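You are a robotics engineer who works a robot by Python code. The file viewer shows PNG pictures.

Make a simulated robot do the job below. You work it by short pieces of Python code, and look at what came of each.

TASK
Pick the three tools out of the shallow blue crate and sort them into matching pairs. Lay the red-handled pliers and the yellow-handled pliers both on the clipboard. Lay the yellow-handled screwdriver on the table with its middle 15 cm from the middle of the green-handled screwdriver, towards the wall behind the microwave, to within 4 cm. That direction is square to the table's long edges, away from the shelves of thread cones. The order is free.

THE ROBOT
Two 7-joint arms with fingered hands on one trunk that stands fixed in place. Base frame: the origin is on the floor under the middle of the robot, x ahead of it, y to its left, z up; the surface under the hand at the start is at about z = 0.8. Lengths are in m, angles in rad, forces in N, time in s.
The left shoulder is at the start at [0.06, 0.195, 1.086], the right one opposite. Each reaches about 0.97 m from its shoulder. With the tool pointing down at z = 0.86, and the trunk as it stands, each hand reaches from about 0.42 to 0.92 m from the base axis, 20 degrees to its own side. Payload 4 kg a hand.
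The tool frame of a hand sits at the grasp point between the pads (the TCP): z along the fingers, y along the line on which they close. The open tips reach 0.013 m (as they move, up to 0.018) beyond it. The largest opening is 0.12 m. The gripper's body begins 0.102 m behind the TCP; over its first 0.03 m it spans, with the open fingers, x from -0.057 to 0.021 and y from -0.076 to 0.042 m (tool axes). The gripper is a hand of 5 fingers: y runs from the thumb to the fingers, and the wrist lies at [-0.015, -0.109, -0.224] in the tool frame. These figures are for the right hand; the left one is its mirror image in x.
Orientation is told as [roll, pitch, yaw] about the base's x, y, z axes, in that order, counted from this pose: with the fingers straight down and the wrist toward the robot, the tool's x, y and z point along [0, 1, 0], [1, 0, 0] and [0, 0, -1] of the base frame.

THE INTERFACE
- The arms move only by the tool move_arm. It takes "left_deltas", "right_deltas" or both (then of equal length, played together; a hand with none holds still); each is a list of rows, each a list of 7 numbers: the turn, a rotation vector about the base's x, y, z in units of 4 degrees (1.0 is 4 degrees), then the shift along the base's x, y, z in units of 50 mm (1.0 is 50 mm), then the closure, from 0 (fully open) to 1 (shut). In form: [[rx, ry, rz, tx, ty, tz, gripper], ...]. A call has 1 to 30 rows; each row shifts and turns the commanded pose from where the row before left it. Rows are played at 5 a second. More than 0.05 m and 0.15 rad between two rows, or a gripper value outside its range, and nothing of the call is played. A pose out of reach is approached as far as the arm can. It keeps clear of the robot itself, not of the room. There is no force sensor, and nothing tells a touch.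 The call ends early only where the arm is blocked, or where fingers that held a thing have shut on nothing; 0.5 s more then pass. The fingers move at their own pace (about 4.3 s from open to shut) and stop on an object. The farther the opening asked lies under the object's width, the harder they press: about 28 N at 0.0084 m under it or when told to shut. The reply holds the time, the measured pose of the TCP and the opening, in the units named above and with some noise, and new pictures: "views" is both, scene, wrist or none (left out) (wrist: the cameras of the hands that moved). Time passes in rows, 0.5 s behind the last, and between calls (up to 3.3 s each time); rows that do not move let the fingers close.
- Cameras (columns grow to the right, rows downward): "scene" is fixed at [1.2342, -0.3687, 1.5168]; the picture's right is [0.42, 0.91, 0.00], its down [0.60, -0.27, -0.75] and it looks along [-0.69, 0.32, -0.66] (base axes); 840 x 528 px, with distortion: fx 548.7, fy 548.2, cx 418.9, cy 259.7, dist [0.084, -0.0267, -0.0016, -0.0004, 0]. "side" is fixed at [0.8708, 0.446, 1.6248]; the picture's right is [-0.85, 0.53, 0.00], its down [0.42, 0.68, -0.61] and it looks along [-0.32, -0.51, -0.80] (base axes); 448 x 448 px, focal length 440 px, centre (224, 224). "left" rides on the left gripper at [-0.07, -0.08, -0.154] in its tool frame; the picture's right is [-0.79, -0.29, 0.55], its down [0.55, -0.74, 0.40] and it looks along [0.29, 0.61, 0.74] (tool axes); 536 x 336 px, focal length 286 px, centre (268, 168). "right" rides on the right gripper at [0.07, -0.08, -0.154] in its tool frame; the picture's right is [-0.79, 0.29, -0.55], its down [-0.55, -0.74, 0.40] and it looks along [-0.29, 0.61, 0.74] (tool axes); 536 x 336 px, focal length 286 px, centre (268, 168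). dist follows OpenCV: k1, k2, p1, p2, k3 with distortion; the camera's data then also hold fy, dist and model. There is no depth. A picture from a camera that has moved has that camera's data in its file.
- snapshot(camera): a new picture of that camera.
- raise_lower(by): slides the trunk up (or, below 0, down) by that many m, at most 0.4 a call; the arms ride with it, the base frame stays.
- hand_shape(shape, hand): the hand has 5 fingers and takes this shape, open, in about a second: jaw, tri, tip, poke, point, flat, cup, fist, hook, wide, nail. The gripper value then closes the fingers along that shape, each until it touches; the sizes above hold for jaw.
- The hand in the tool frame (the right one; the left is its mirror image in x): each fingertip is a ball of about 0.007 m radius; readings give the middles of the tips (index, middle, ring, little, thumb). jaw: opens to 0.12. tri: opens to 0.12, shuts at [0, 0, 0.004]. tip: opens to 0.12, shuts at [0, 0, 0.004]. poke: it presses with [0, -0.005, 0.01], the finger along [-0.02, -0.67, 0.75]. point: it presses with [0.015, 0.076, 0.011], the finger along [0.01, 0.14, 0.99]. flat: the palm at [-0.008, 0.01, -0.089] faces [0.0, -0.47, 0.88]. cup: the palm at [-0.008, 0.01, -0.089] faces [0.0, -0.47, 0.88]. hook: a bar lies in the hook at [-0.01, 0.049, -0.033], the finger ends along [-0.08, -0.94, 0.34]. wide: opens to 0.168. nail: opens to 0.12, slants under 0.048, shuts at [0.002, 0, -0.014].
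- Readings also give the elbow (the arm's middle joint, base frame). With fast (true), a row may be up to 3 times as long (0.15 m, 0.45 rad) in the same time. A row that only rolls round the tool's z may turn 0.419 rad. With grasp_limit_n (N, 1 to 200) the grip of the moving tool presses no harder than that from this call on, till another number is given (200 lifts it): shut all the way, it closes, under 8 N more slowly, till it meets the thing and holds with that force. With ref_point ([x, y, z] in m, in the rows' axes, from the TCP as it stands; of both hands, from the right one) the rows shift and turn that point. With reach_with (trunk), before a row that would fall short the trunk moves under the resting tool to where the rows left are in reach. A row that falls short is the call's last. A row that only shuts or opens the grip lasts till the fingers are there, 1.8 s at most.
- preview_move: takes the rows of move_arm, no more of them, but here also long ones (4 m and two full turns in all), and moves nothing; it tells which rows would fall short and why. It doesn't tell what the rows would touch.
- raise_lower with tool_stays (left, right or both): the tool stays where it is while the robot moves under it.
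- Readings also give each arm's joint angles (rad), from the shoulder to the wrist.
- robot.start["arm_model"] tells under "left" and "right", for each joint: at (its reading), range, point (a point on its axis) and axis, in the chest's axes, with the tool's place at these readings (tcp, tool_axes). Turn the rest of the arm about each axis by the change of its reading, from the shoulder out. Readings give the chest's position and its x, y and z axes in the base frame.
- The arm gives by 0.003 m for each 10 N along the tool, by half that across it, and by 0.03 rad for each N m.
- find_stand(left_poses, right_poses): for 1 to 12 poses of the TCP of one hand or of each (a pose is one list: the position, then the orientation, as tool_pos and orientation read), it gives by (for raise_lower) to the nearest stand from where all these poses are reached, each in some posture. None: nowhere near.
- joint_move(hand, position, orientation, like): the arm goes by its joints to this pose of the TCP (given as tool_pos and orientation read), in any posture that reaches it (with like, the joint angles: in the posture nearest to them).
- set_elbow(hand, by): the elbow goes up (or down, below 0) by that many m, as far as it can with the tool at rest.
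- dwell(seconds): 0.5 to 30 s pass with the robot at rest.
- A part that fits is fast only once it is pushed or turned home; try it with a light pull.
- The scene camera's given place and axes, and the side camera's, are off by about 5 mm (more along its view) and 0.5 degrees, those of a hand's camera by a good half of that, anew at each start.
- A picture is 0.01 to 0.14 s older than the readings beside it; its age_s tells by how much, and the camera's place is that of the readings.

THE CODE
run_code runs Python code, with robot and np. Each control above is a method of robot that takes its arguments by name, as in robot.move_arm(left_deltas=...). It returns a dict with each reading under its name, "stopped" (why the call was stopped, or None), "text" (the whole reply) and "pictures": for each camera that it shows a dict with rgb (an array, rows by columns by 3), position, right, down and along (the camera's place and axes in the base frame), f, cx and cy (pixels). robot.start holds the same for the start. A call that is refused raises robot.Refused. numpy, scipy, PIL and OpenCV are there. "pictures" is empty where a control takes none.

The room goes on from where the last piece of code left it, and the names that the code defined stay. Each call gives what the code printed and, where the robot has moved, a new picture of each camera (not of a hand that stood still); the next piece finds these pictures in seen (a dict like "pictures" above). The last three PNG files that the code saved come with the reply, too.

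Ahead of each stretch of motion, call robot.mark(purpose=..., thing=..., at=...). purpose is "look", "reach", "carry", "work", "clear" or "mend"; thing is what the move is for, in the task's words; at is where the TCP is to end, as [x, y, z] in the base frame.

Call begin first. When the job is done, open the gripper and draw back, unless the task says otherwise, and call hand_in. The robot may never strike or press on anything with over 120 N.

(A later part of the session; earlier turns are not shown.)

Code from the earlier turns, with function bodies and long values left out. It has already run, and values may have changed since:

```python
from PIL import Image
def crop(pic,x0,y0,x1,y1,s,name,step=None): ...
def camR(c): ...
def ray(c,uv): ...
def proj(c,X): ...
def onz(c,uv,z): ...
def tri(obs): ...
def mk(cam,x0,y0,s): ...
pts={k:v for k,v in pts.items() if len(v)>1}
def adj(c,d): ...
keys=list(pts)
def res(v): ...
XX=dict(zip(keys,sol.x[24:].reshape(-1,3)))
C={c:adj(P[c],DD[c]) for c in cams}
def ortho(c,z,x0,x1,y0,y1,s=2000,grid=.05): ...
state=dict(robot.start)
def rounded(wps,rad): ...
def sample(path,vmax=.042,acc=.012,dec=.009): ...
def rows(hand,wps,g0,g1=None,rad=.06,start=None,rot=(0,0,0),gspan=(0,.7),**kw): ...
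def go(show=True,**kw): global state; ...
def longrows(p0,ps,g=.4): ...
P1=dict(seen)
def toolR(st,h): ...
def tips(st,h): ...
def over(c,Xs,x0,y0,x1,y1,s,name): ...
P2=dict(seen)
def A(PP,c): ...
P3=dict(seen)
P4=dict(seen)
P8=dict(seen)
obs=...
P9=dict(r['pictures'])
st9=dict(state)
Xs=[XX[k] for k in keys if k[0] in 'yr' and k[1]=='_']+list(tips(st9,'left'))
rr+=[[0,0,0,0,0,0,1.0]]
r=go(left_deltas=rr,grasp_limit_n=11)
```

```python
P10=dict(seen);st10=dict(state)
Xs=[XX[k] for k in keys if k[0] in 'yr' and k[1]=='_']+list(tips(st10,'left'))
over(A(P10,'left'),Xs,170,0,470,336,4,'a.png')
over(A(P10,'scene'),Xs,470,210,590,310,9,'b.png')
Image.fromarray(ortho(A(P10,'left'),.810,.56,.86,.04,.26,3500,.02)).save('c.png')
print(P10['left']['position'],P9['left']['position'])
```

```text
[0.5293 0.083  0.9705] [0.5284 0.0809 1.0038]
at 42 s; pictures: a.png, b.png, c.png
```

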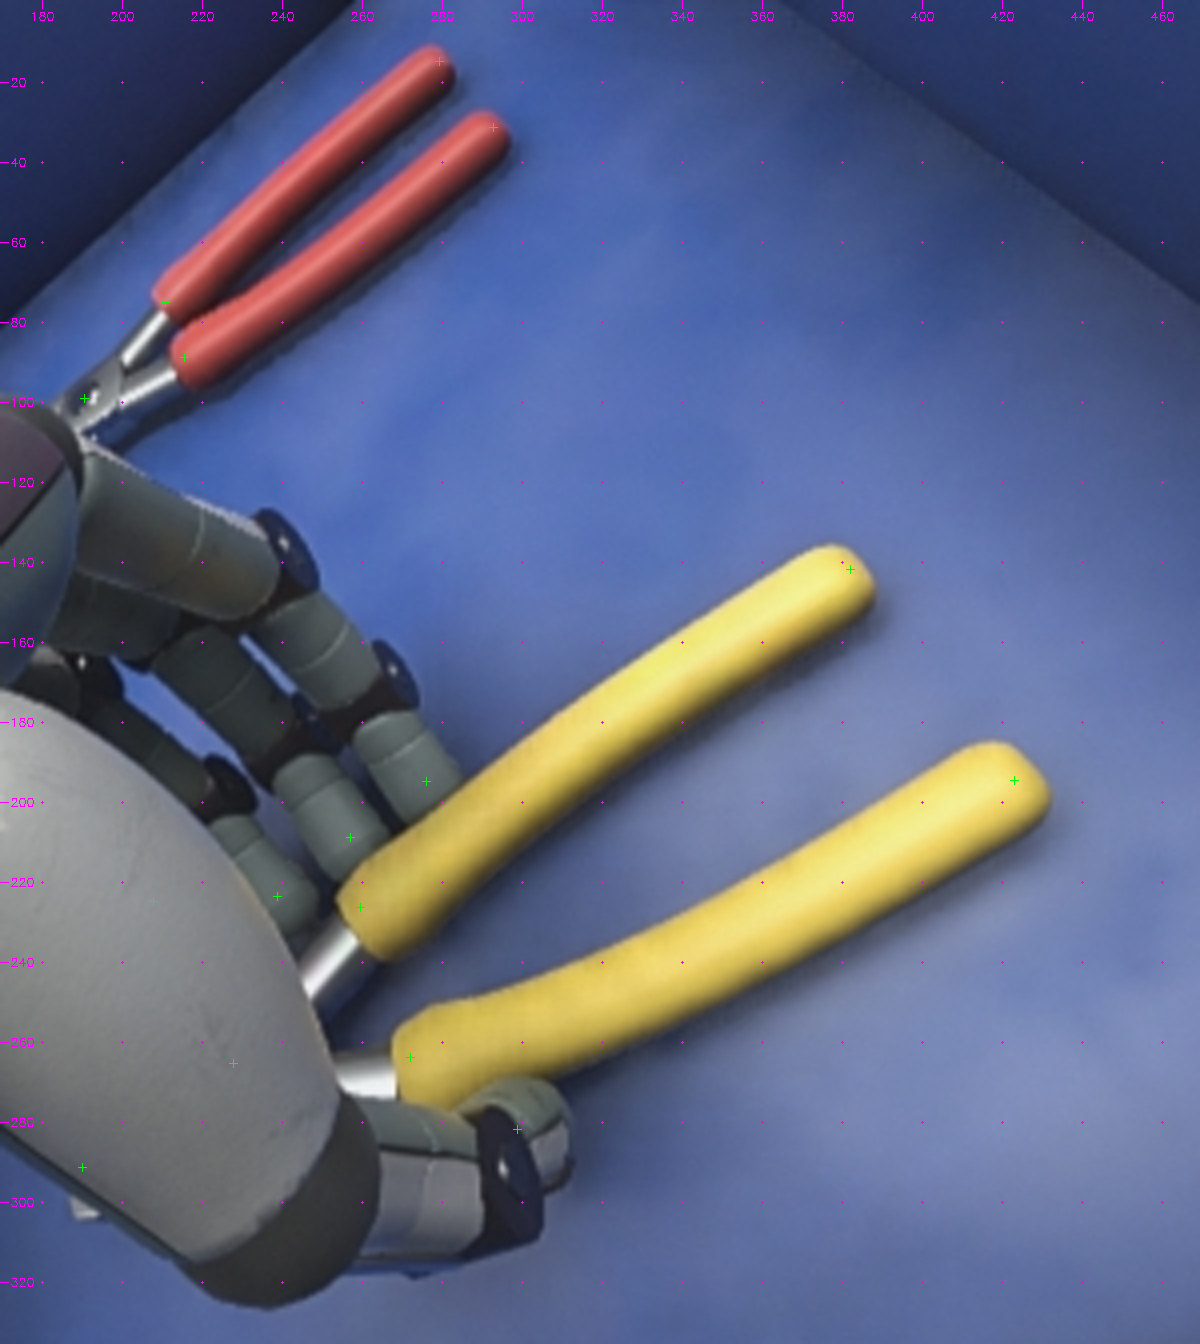

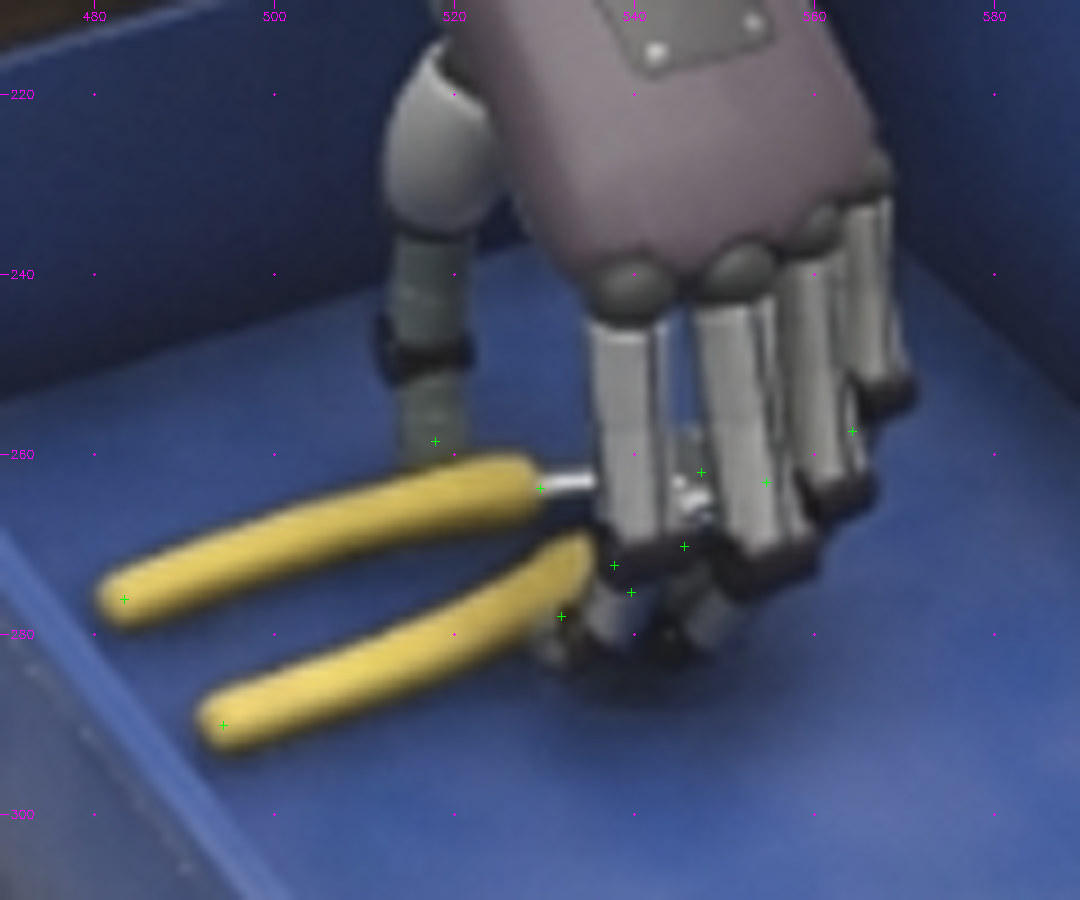

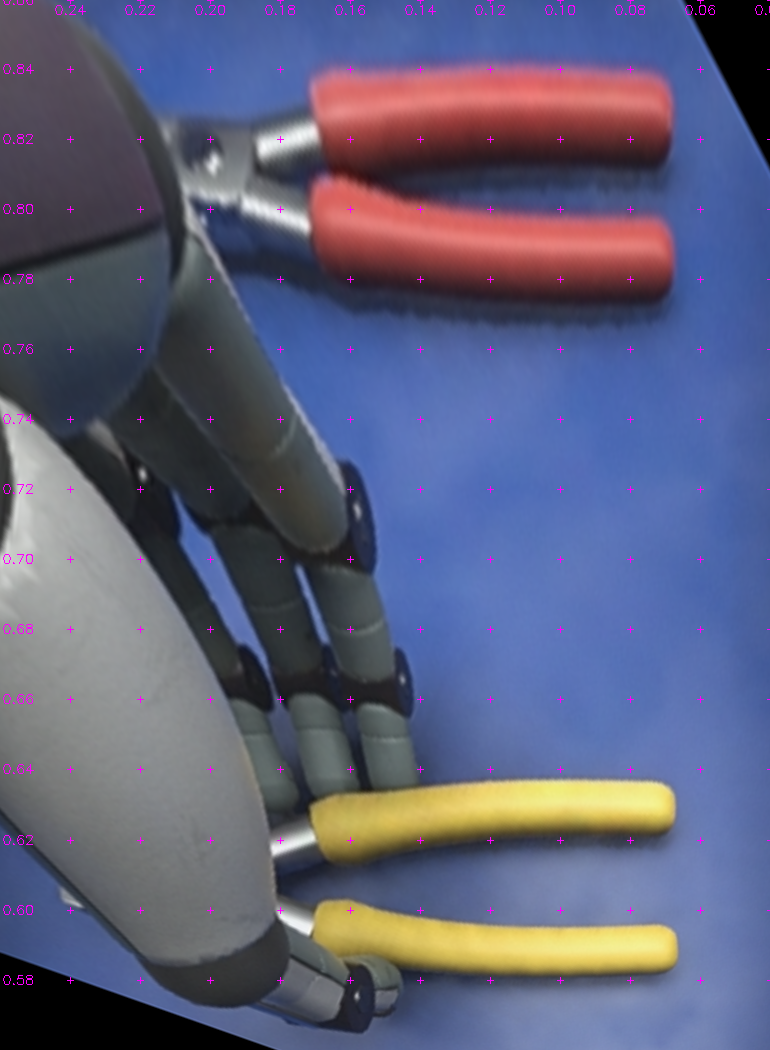

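```python
robot.mark(purpose="carry",thing="yellow-handled pliers",at=[0.68,-0.14,0.817])
r=go(left_deltas=rows('left',[(0.611,0.1522,0.855)],1,acc=.005,dec=.006))
```

```text
left t 43.1 [0.6119, 0.1518, 0.8525] [-0.003, -0.011, 0.0] gap 0.0419 
 tips [[-0.0056, 0.0278, 0.005], [0.0119, 0.0268, 0.0044], [0.0268, 0.0224, -0.0003], [0.0412, 0.0237, -0.015], [0.0, -0.031, 0.0038]] 
 elbow [0.2837, 0.3424, 1.3191] q [0.291, 0.609, 0.279, 2.173, -2.325, 0.496, 2.018]
stopped None chest [0.0022, 0.0001, 1.0847]
at 43 s; pictures: scene, left, side
```

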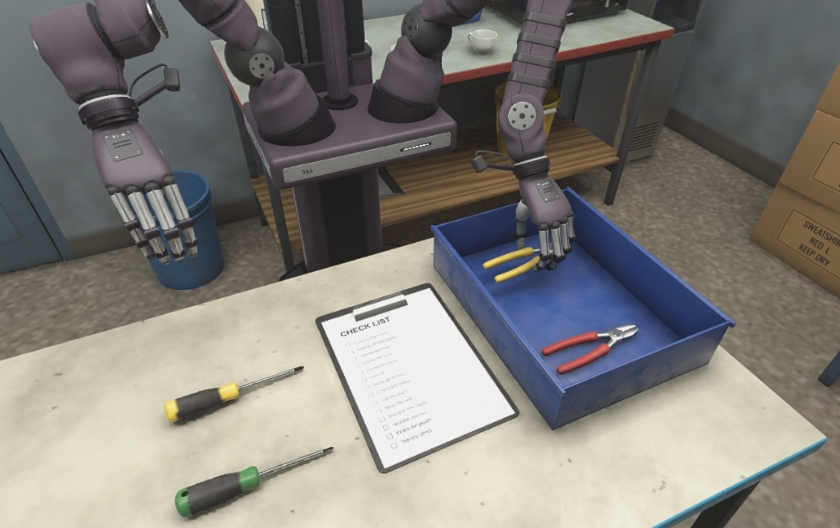

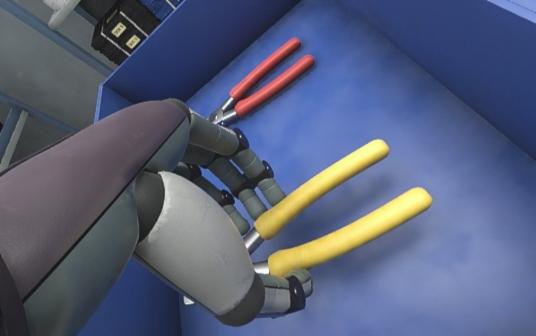

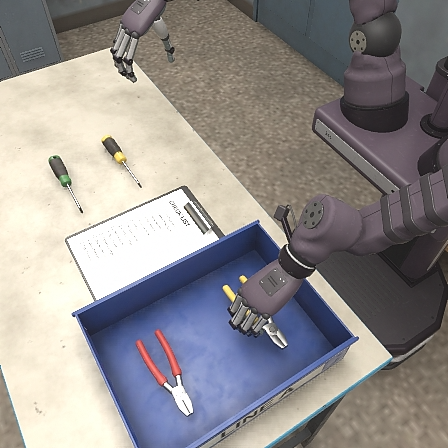

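```python
rr=rows('left',[(0.615,0.150,0.96),(0.68,-0.14,0.96),(0.68,-0.14,0.8175)],1,rad=.075,vmax=.034,acc=.008,dec=.0045)
print(len(rr))
r=go(left_deltas=rr)
```

```text
21
left t 47.8 [0.6796, -0.1385, 0.8175] [0.003, -0.014, 0.0] gap 0.042 
 tips [[-0.0056, 0.0278, 0.005], [0.0109, 0.0267, 0.0042], [0.0268, 0.0224, -0.0003], [0.0412, 0.0237, -0.015], [0.0, -0.031, 0.0038]] 
 elbow [0.3726, 0.1195, 1.235] q [-0.34, 1.138, 0.222, 1.564, -1.766, 0.716, 1.857]
stopped None chest [0.0012, -0.0013, 1.0862]
at 48 s; pictures: scene, left, side
```

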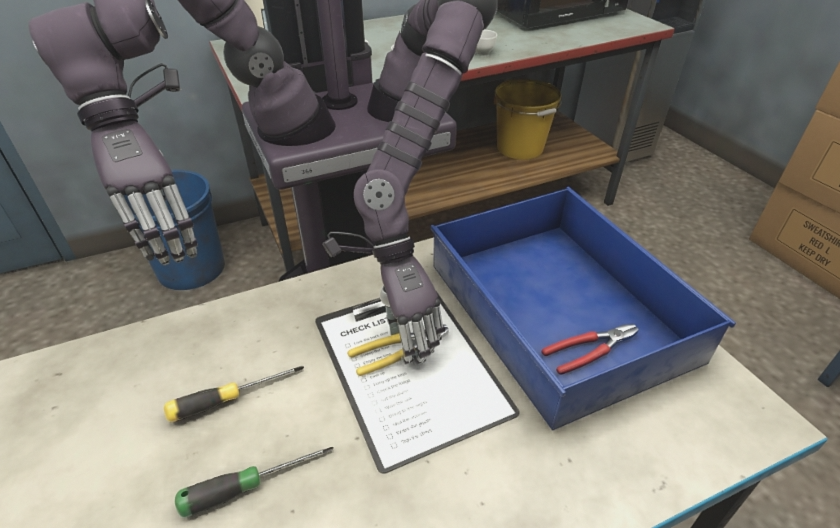

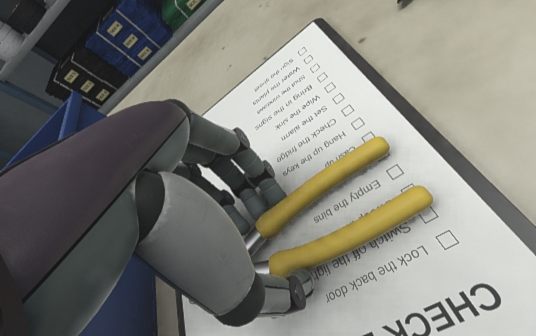

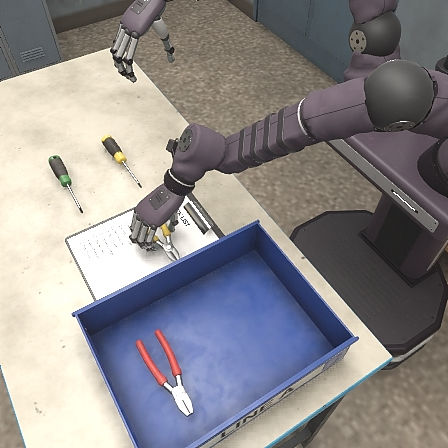

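```python
robot.mark(purpose="clear",thing="yellow-handled pliers",at=[0.68,-0.139,0.8175])
r=go(left_deltas=[[0,0,0,0,0,0,.44]])
robot.mark(purpose="reach",thing="red-handled pliers",at=[0.8105,0.152,0.816])
rr=rows('left',[(0.68,-0.139,0.955),(0.8105,0.152,0.955),(0.8105,0.152,0.85)],.44,.38,rad=.065,vmax=.04,acc=.009,dec=.007,gspan=(0,.3))
r=go(left_deltas=rr,views='both')
P11=dict(r['pictures']);st11=dict(state)
Image.fromarray(ortho(A(P11,'left'),.810,.74,.92,.04,.26,4000,.02)).save('b.png')
print(tips(st11,'left'))
```

```text
left t 49.2 [0.6803, -0.1393, 0.8168] [0.005, -0.01, 0.0] gap 0.066 
 tips [[-0.006, 0.0357, 0.0053], [0.0117, 0.0387, 0.0035], [0.0273, 0.0408, 0.0002], [0.0419, 0.0437, -0.0145], [-0.0004, -0.042, 0.0034]] 
 elbow [0.3726, 0.1195, 1.235] q [-0.34, 1.138, 0.223, 1.564, -1.761, 0.714, 1.852]
stopped None chest [0.0008, -0.0012, 1.0862]
left t 53.3 [0.8101, 0.1514, 0.8487] [0.003, -0.015, 0.001] gap 0.074 
 tips [[-0.006, 0.0441, 0.0053], [0.0114, 0.0439, 0.0046], [0.0273, 0.0449, 0.0002], [0.0425, 0.0468, -0.015], [-0.0002, -0.0451, 0.0051]] 
 elbow [0.378, 0.2672, 1.2286] q [0.087, 1.007, 0.23, 1.37, -1.48, 0.45, 1.143]
stopped None chest [0.003, 0.0001, 1.0857]
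[[0.8543 0.1455 0.844 ]
 [0.8541 0.1629 0.8448]
 [0.855  0.1787 0.8493]
 [0.8566 0.1939 0.8645]
 [0.7651 0.1512 0.8429]]
at 53 s; pictures: scene, left, side, b.png
```

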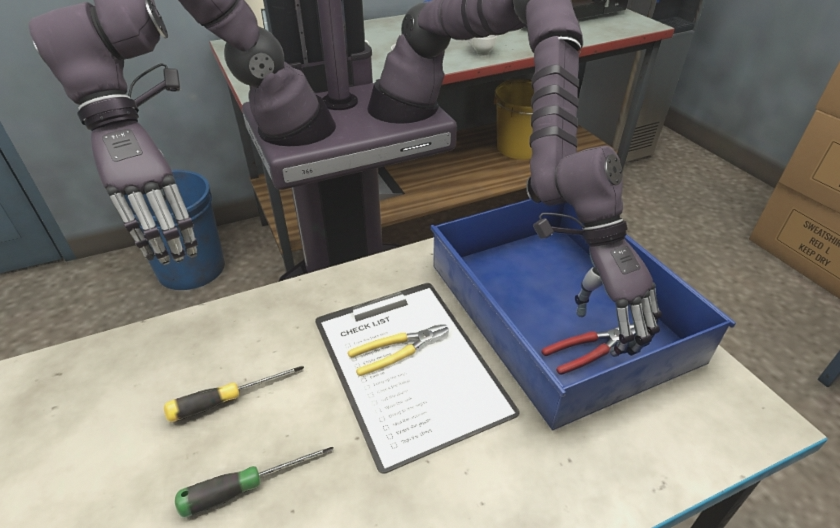

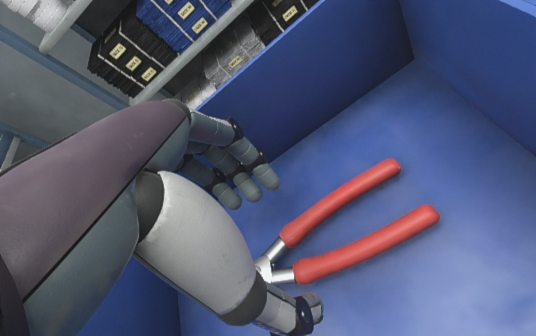

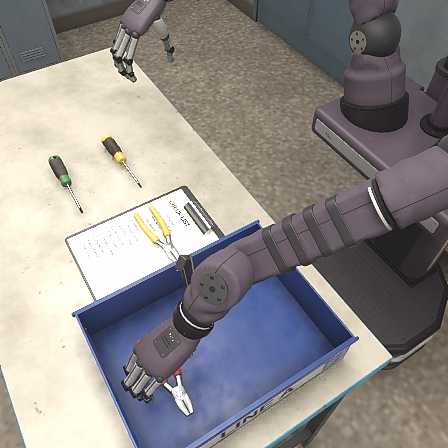

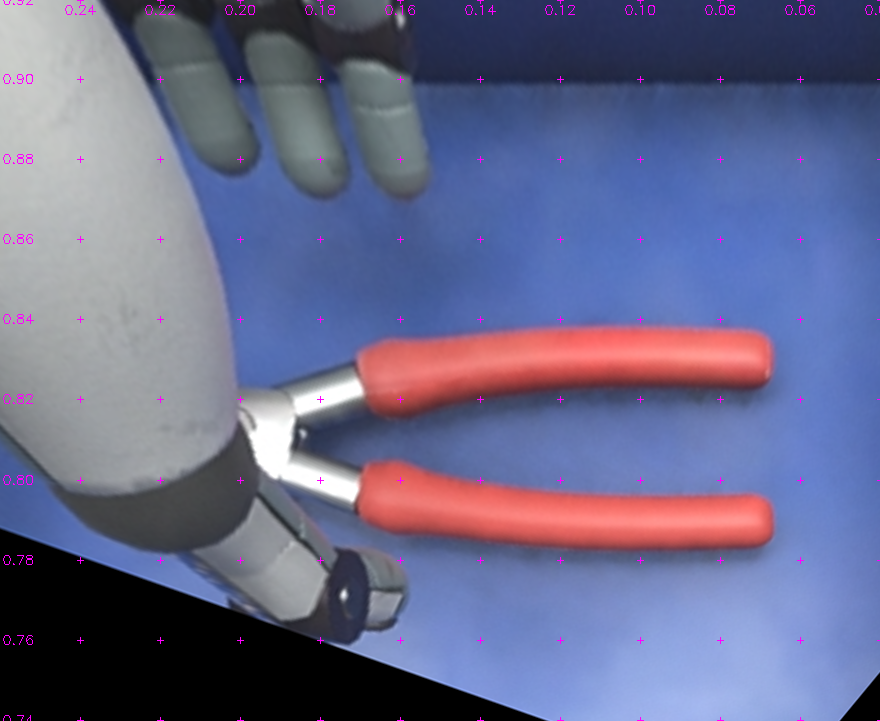

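```python
rr=rows('left',[(0.8111,0.1522,0.8147)],.38,.42,acc=.007,dec=.004)
rr+=[[0,0,0,0,0,0,1.0]]
r=go(left_deltas=rr,grasp_limit_n=11)
zg=state['left_tool_pos'][2]
if r['stopped'] is None and .038<r['left_finger_gap']<.05:
    robot.mark(purpose="carry",thing="red-handled pliers",at=[0.785,-0.14,0.817])
    r=go(left_deltas=rows('left',[(0.8105,0.1522,0.855)],1,acc=.005,dec=.006))
```

```text
left t 56.7 [0.811, 0.1538, 0.817] [0.003, -0.015, -0.001] gap 0.0401 
 tips [[-0.0059, 0.0271, 0.005], [0.0108, 0.0261, 0.0055], [0.027, 0.0198, 0.0005], [0.0411, 0.0236, -0.0149], [-0.0003, -0.0305, 0.004]] 
 elbow [0.3845, 0.2667, 1.2065] q [0.101, 1.061, 0.208, 1.353, -1.569, 0.414, 1.222]
stopped None chest [0.0028, -0.0, 1.0855]
left t 58.5 [0.8126, 0.1517, 0.8557] [0.003, -0.015, -0.001] gap 0.0401 
 tips [[-0.0059, 0.0271, 0.005], [0.0111, 0.0259, 0.0047], [0.027, 0.0198, 0.0005], [0.0411, 0.0236, -0.0149], [0.0002, -0.0313, 0.0039]] 
 elbow [0.3759, 0.2706, 1.2275] q [0.093, 1.004, 0.251, 1.361, -1.47, 0.468, 1.122]
stopped None chest [0.0032, 0.0001, 1.0855]
at 58 s; pictures: scene, left, side
```

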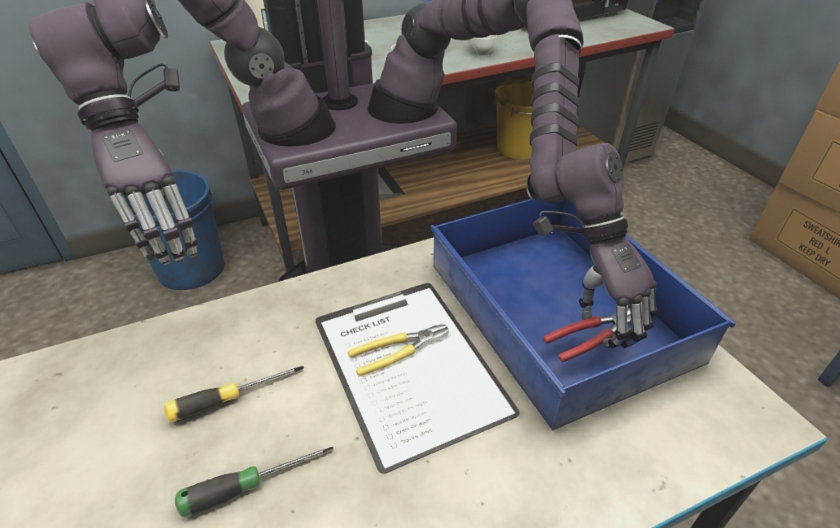

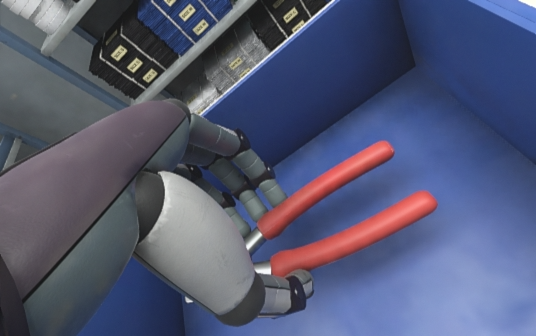

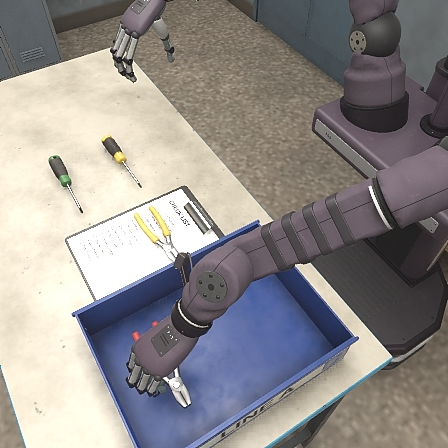

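```python
rr=rows('left',[(0.810,0.150,0.96),(0.785,-0.14,0.96),(0.785,-0.14,0.8172)],1,rad=.075,vmax=.034,acc=.008,dec=.0045)
r=go(left_deltas=rr)
```

```text
left t 62.8 [0.7846, -0.1408, 0.8179] [0.003, -0.015, 0.001] gap 0.04 
 tips [[-0.0059, 0.0271, 0.005], [0.0104, 0.026, 0.0053], [0.027, 0.0198, 0.0005], [0.0411, 0.0236, -0.0149], [-0.0009, -0.0317, 0.0035]] 
 elbow [0.389, 0.0837, 1.1555] q [-0.34, 1.393, 0.265, 0.981, -1.452, 0.728, 1.347]
stopped None chest [0.0026, -0.0012, 1.0853]
at 63 s; pictures: scene, left, side
```

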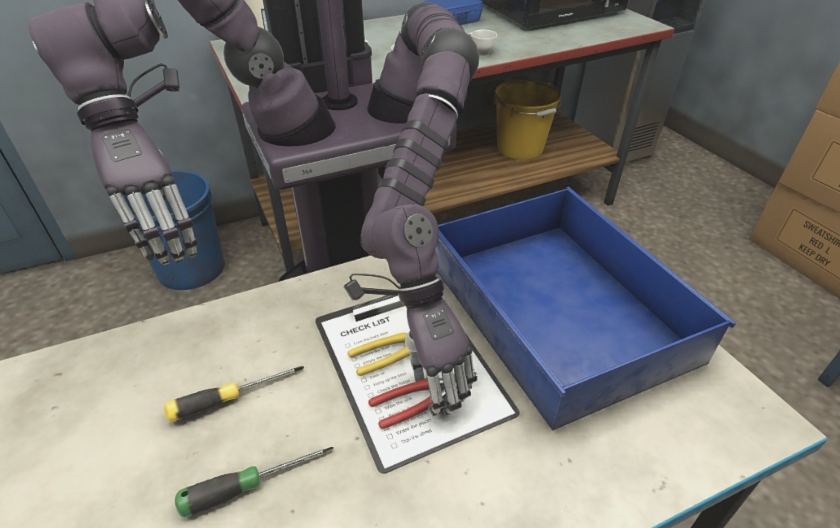

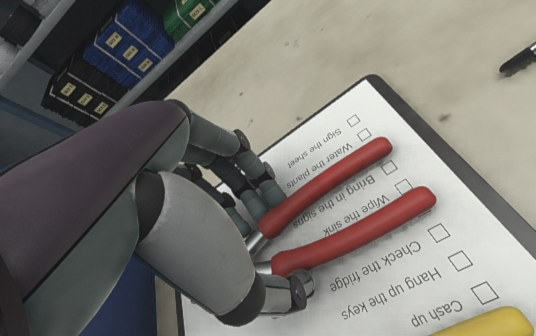

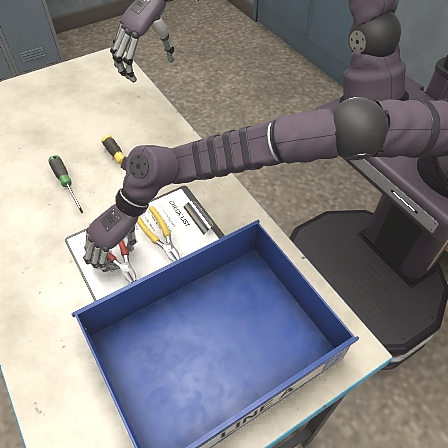

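```python
robot.mark(purpose="clear",thing="red-handled pliers",at=[0.55,0.12,1.07])
rr=[[0,0,0,0,0,0,.44]]+rows('left',[(0.785,-0.14,0.97),(0.55,0.12,1.07)],.44,0,rad=.06,vmax=.038,acc=.008,dec=.008,gspan=(.2,.9))
r=go(left_deltas=rr)
PF={c:robot.snapshot(camera=c)['pictures'][c] for c in('scene','side')}
Image.fromarray(ortho(A(PF,'scene'),.808,.42,.96,-.58,.42,1400)).save('a.png')
Image.fromarray(ortho(A(PF,'side'),.808,.42,.96,-.58,.42,1400)).save('b.png')
```

```text
left t 67.7 [0.5492, 0.1213, 1.0693] [0.001, -0.015, -0.001] gap 0.1142 
 tips [[-0.0059, 0.0677, 0.0046], [0.0109, 0.0672, 0.0052], [0.0269, 0.0675, -0.0003], [0.0437, 0.0685, -0.0182], [-0.0003, -0.0672, 0.0012]] 
 elbow [0.1309, 0.2986, 1.419] q [-0.058, 0.101, 0.344, 2.236, -1.187, 0.588, 1.229]
stopped None chest [0.001, -0.0004, 1.0853]
at 68 s; pictures: scene, left, side, a.png, b.png
```

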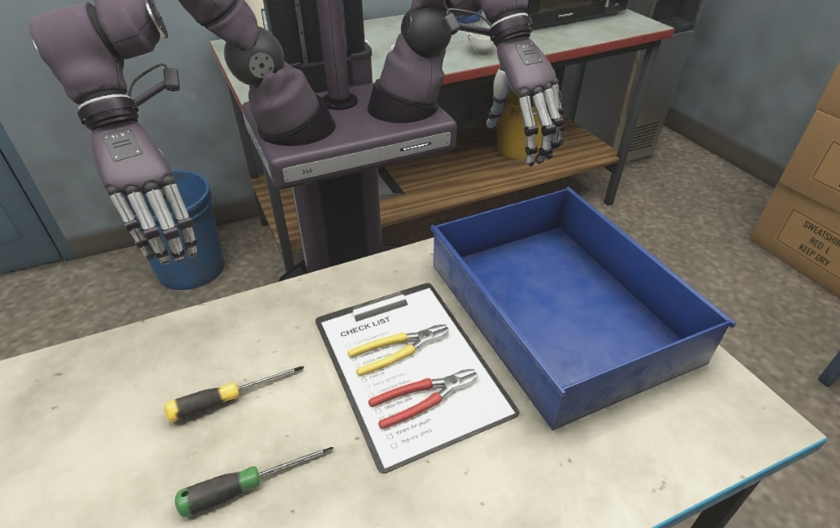

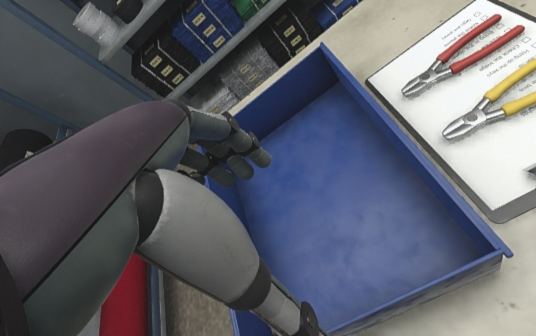

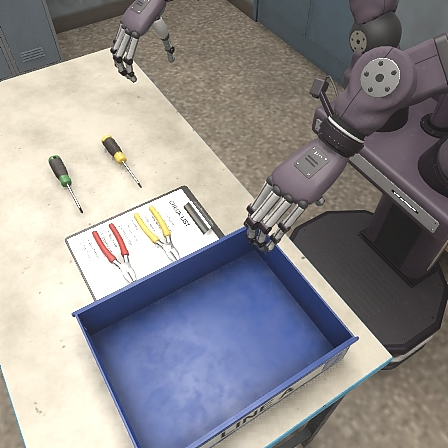

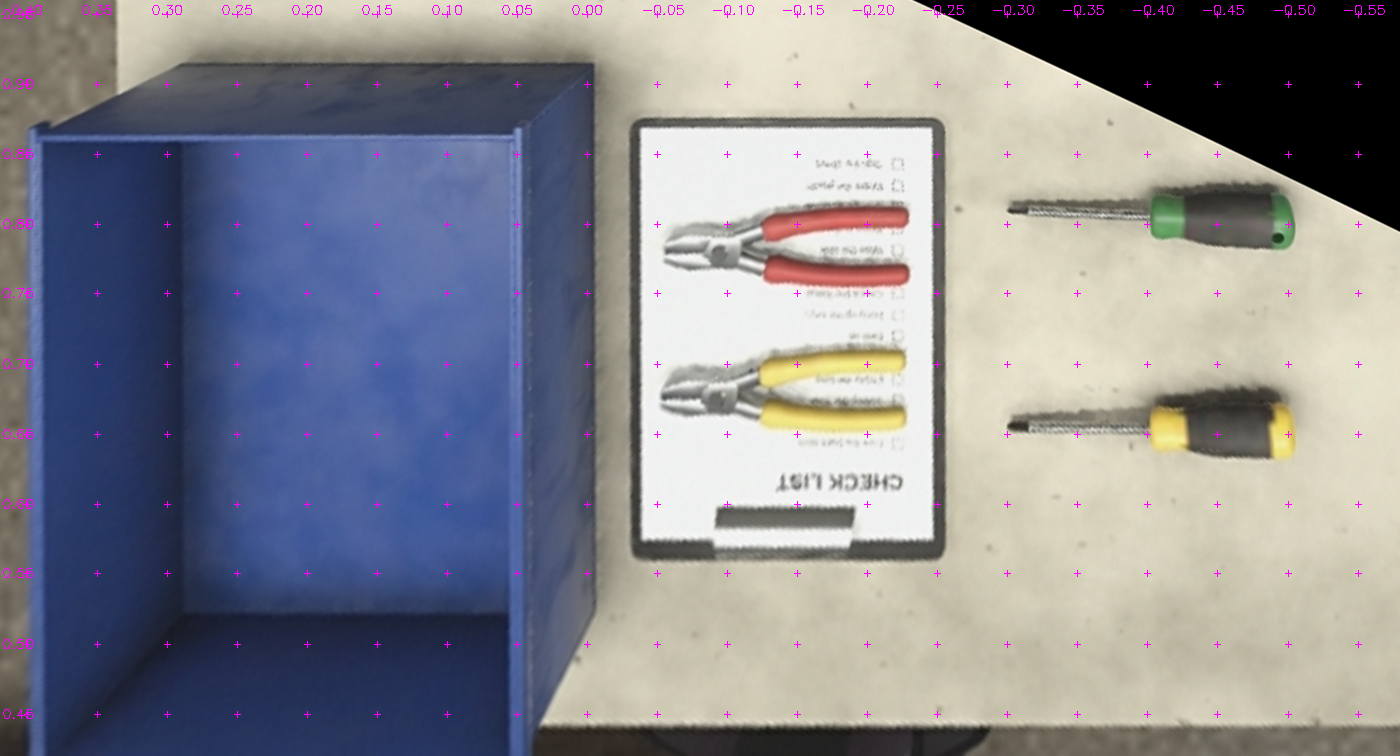

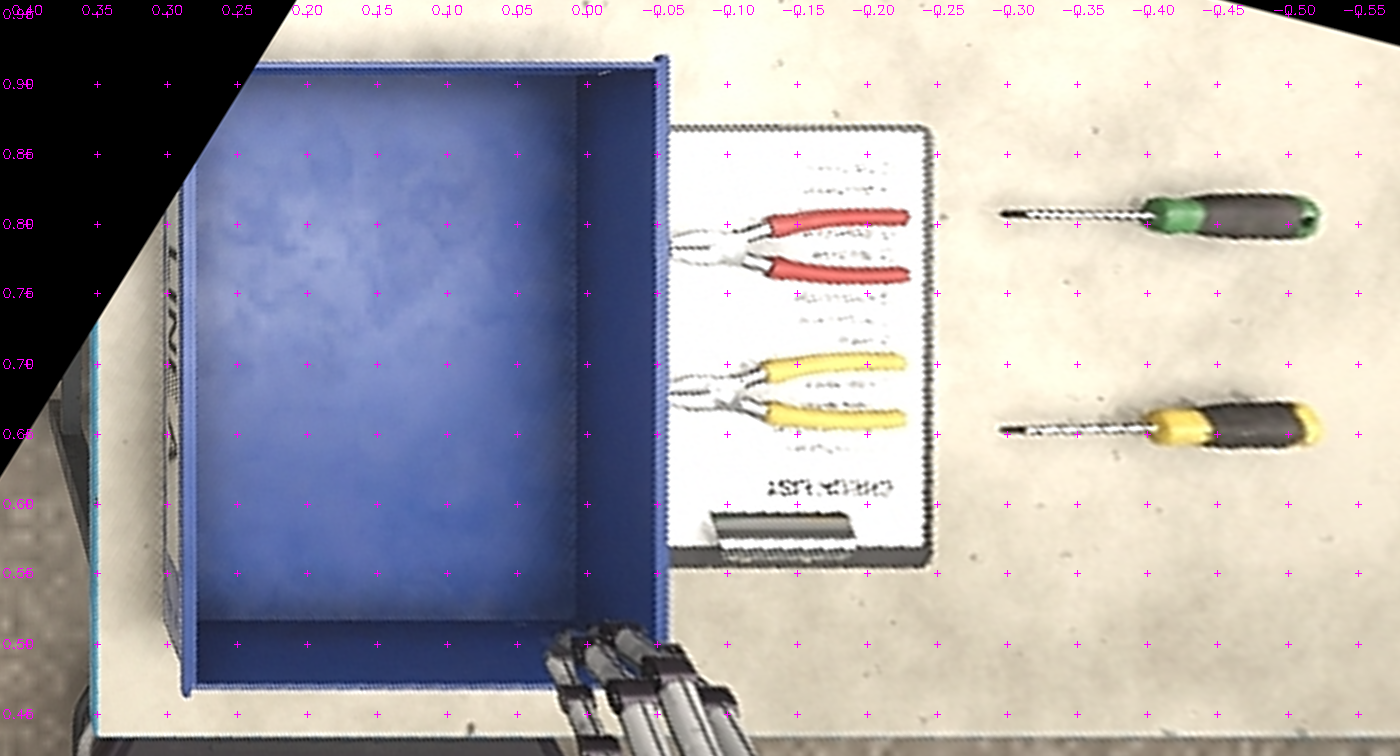

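Request:
hand_in()

```text
Handed in.
```

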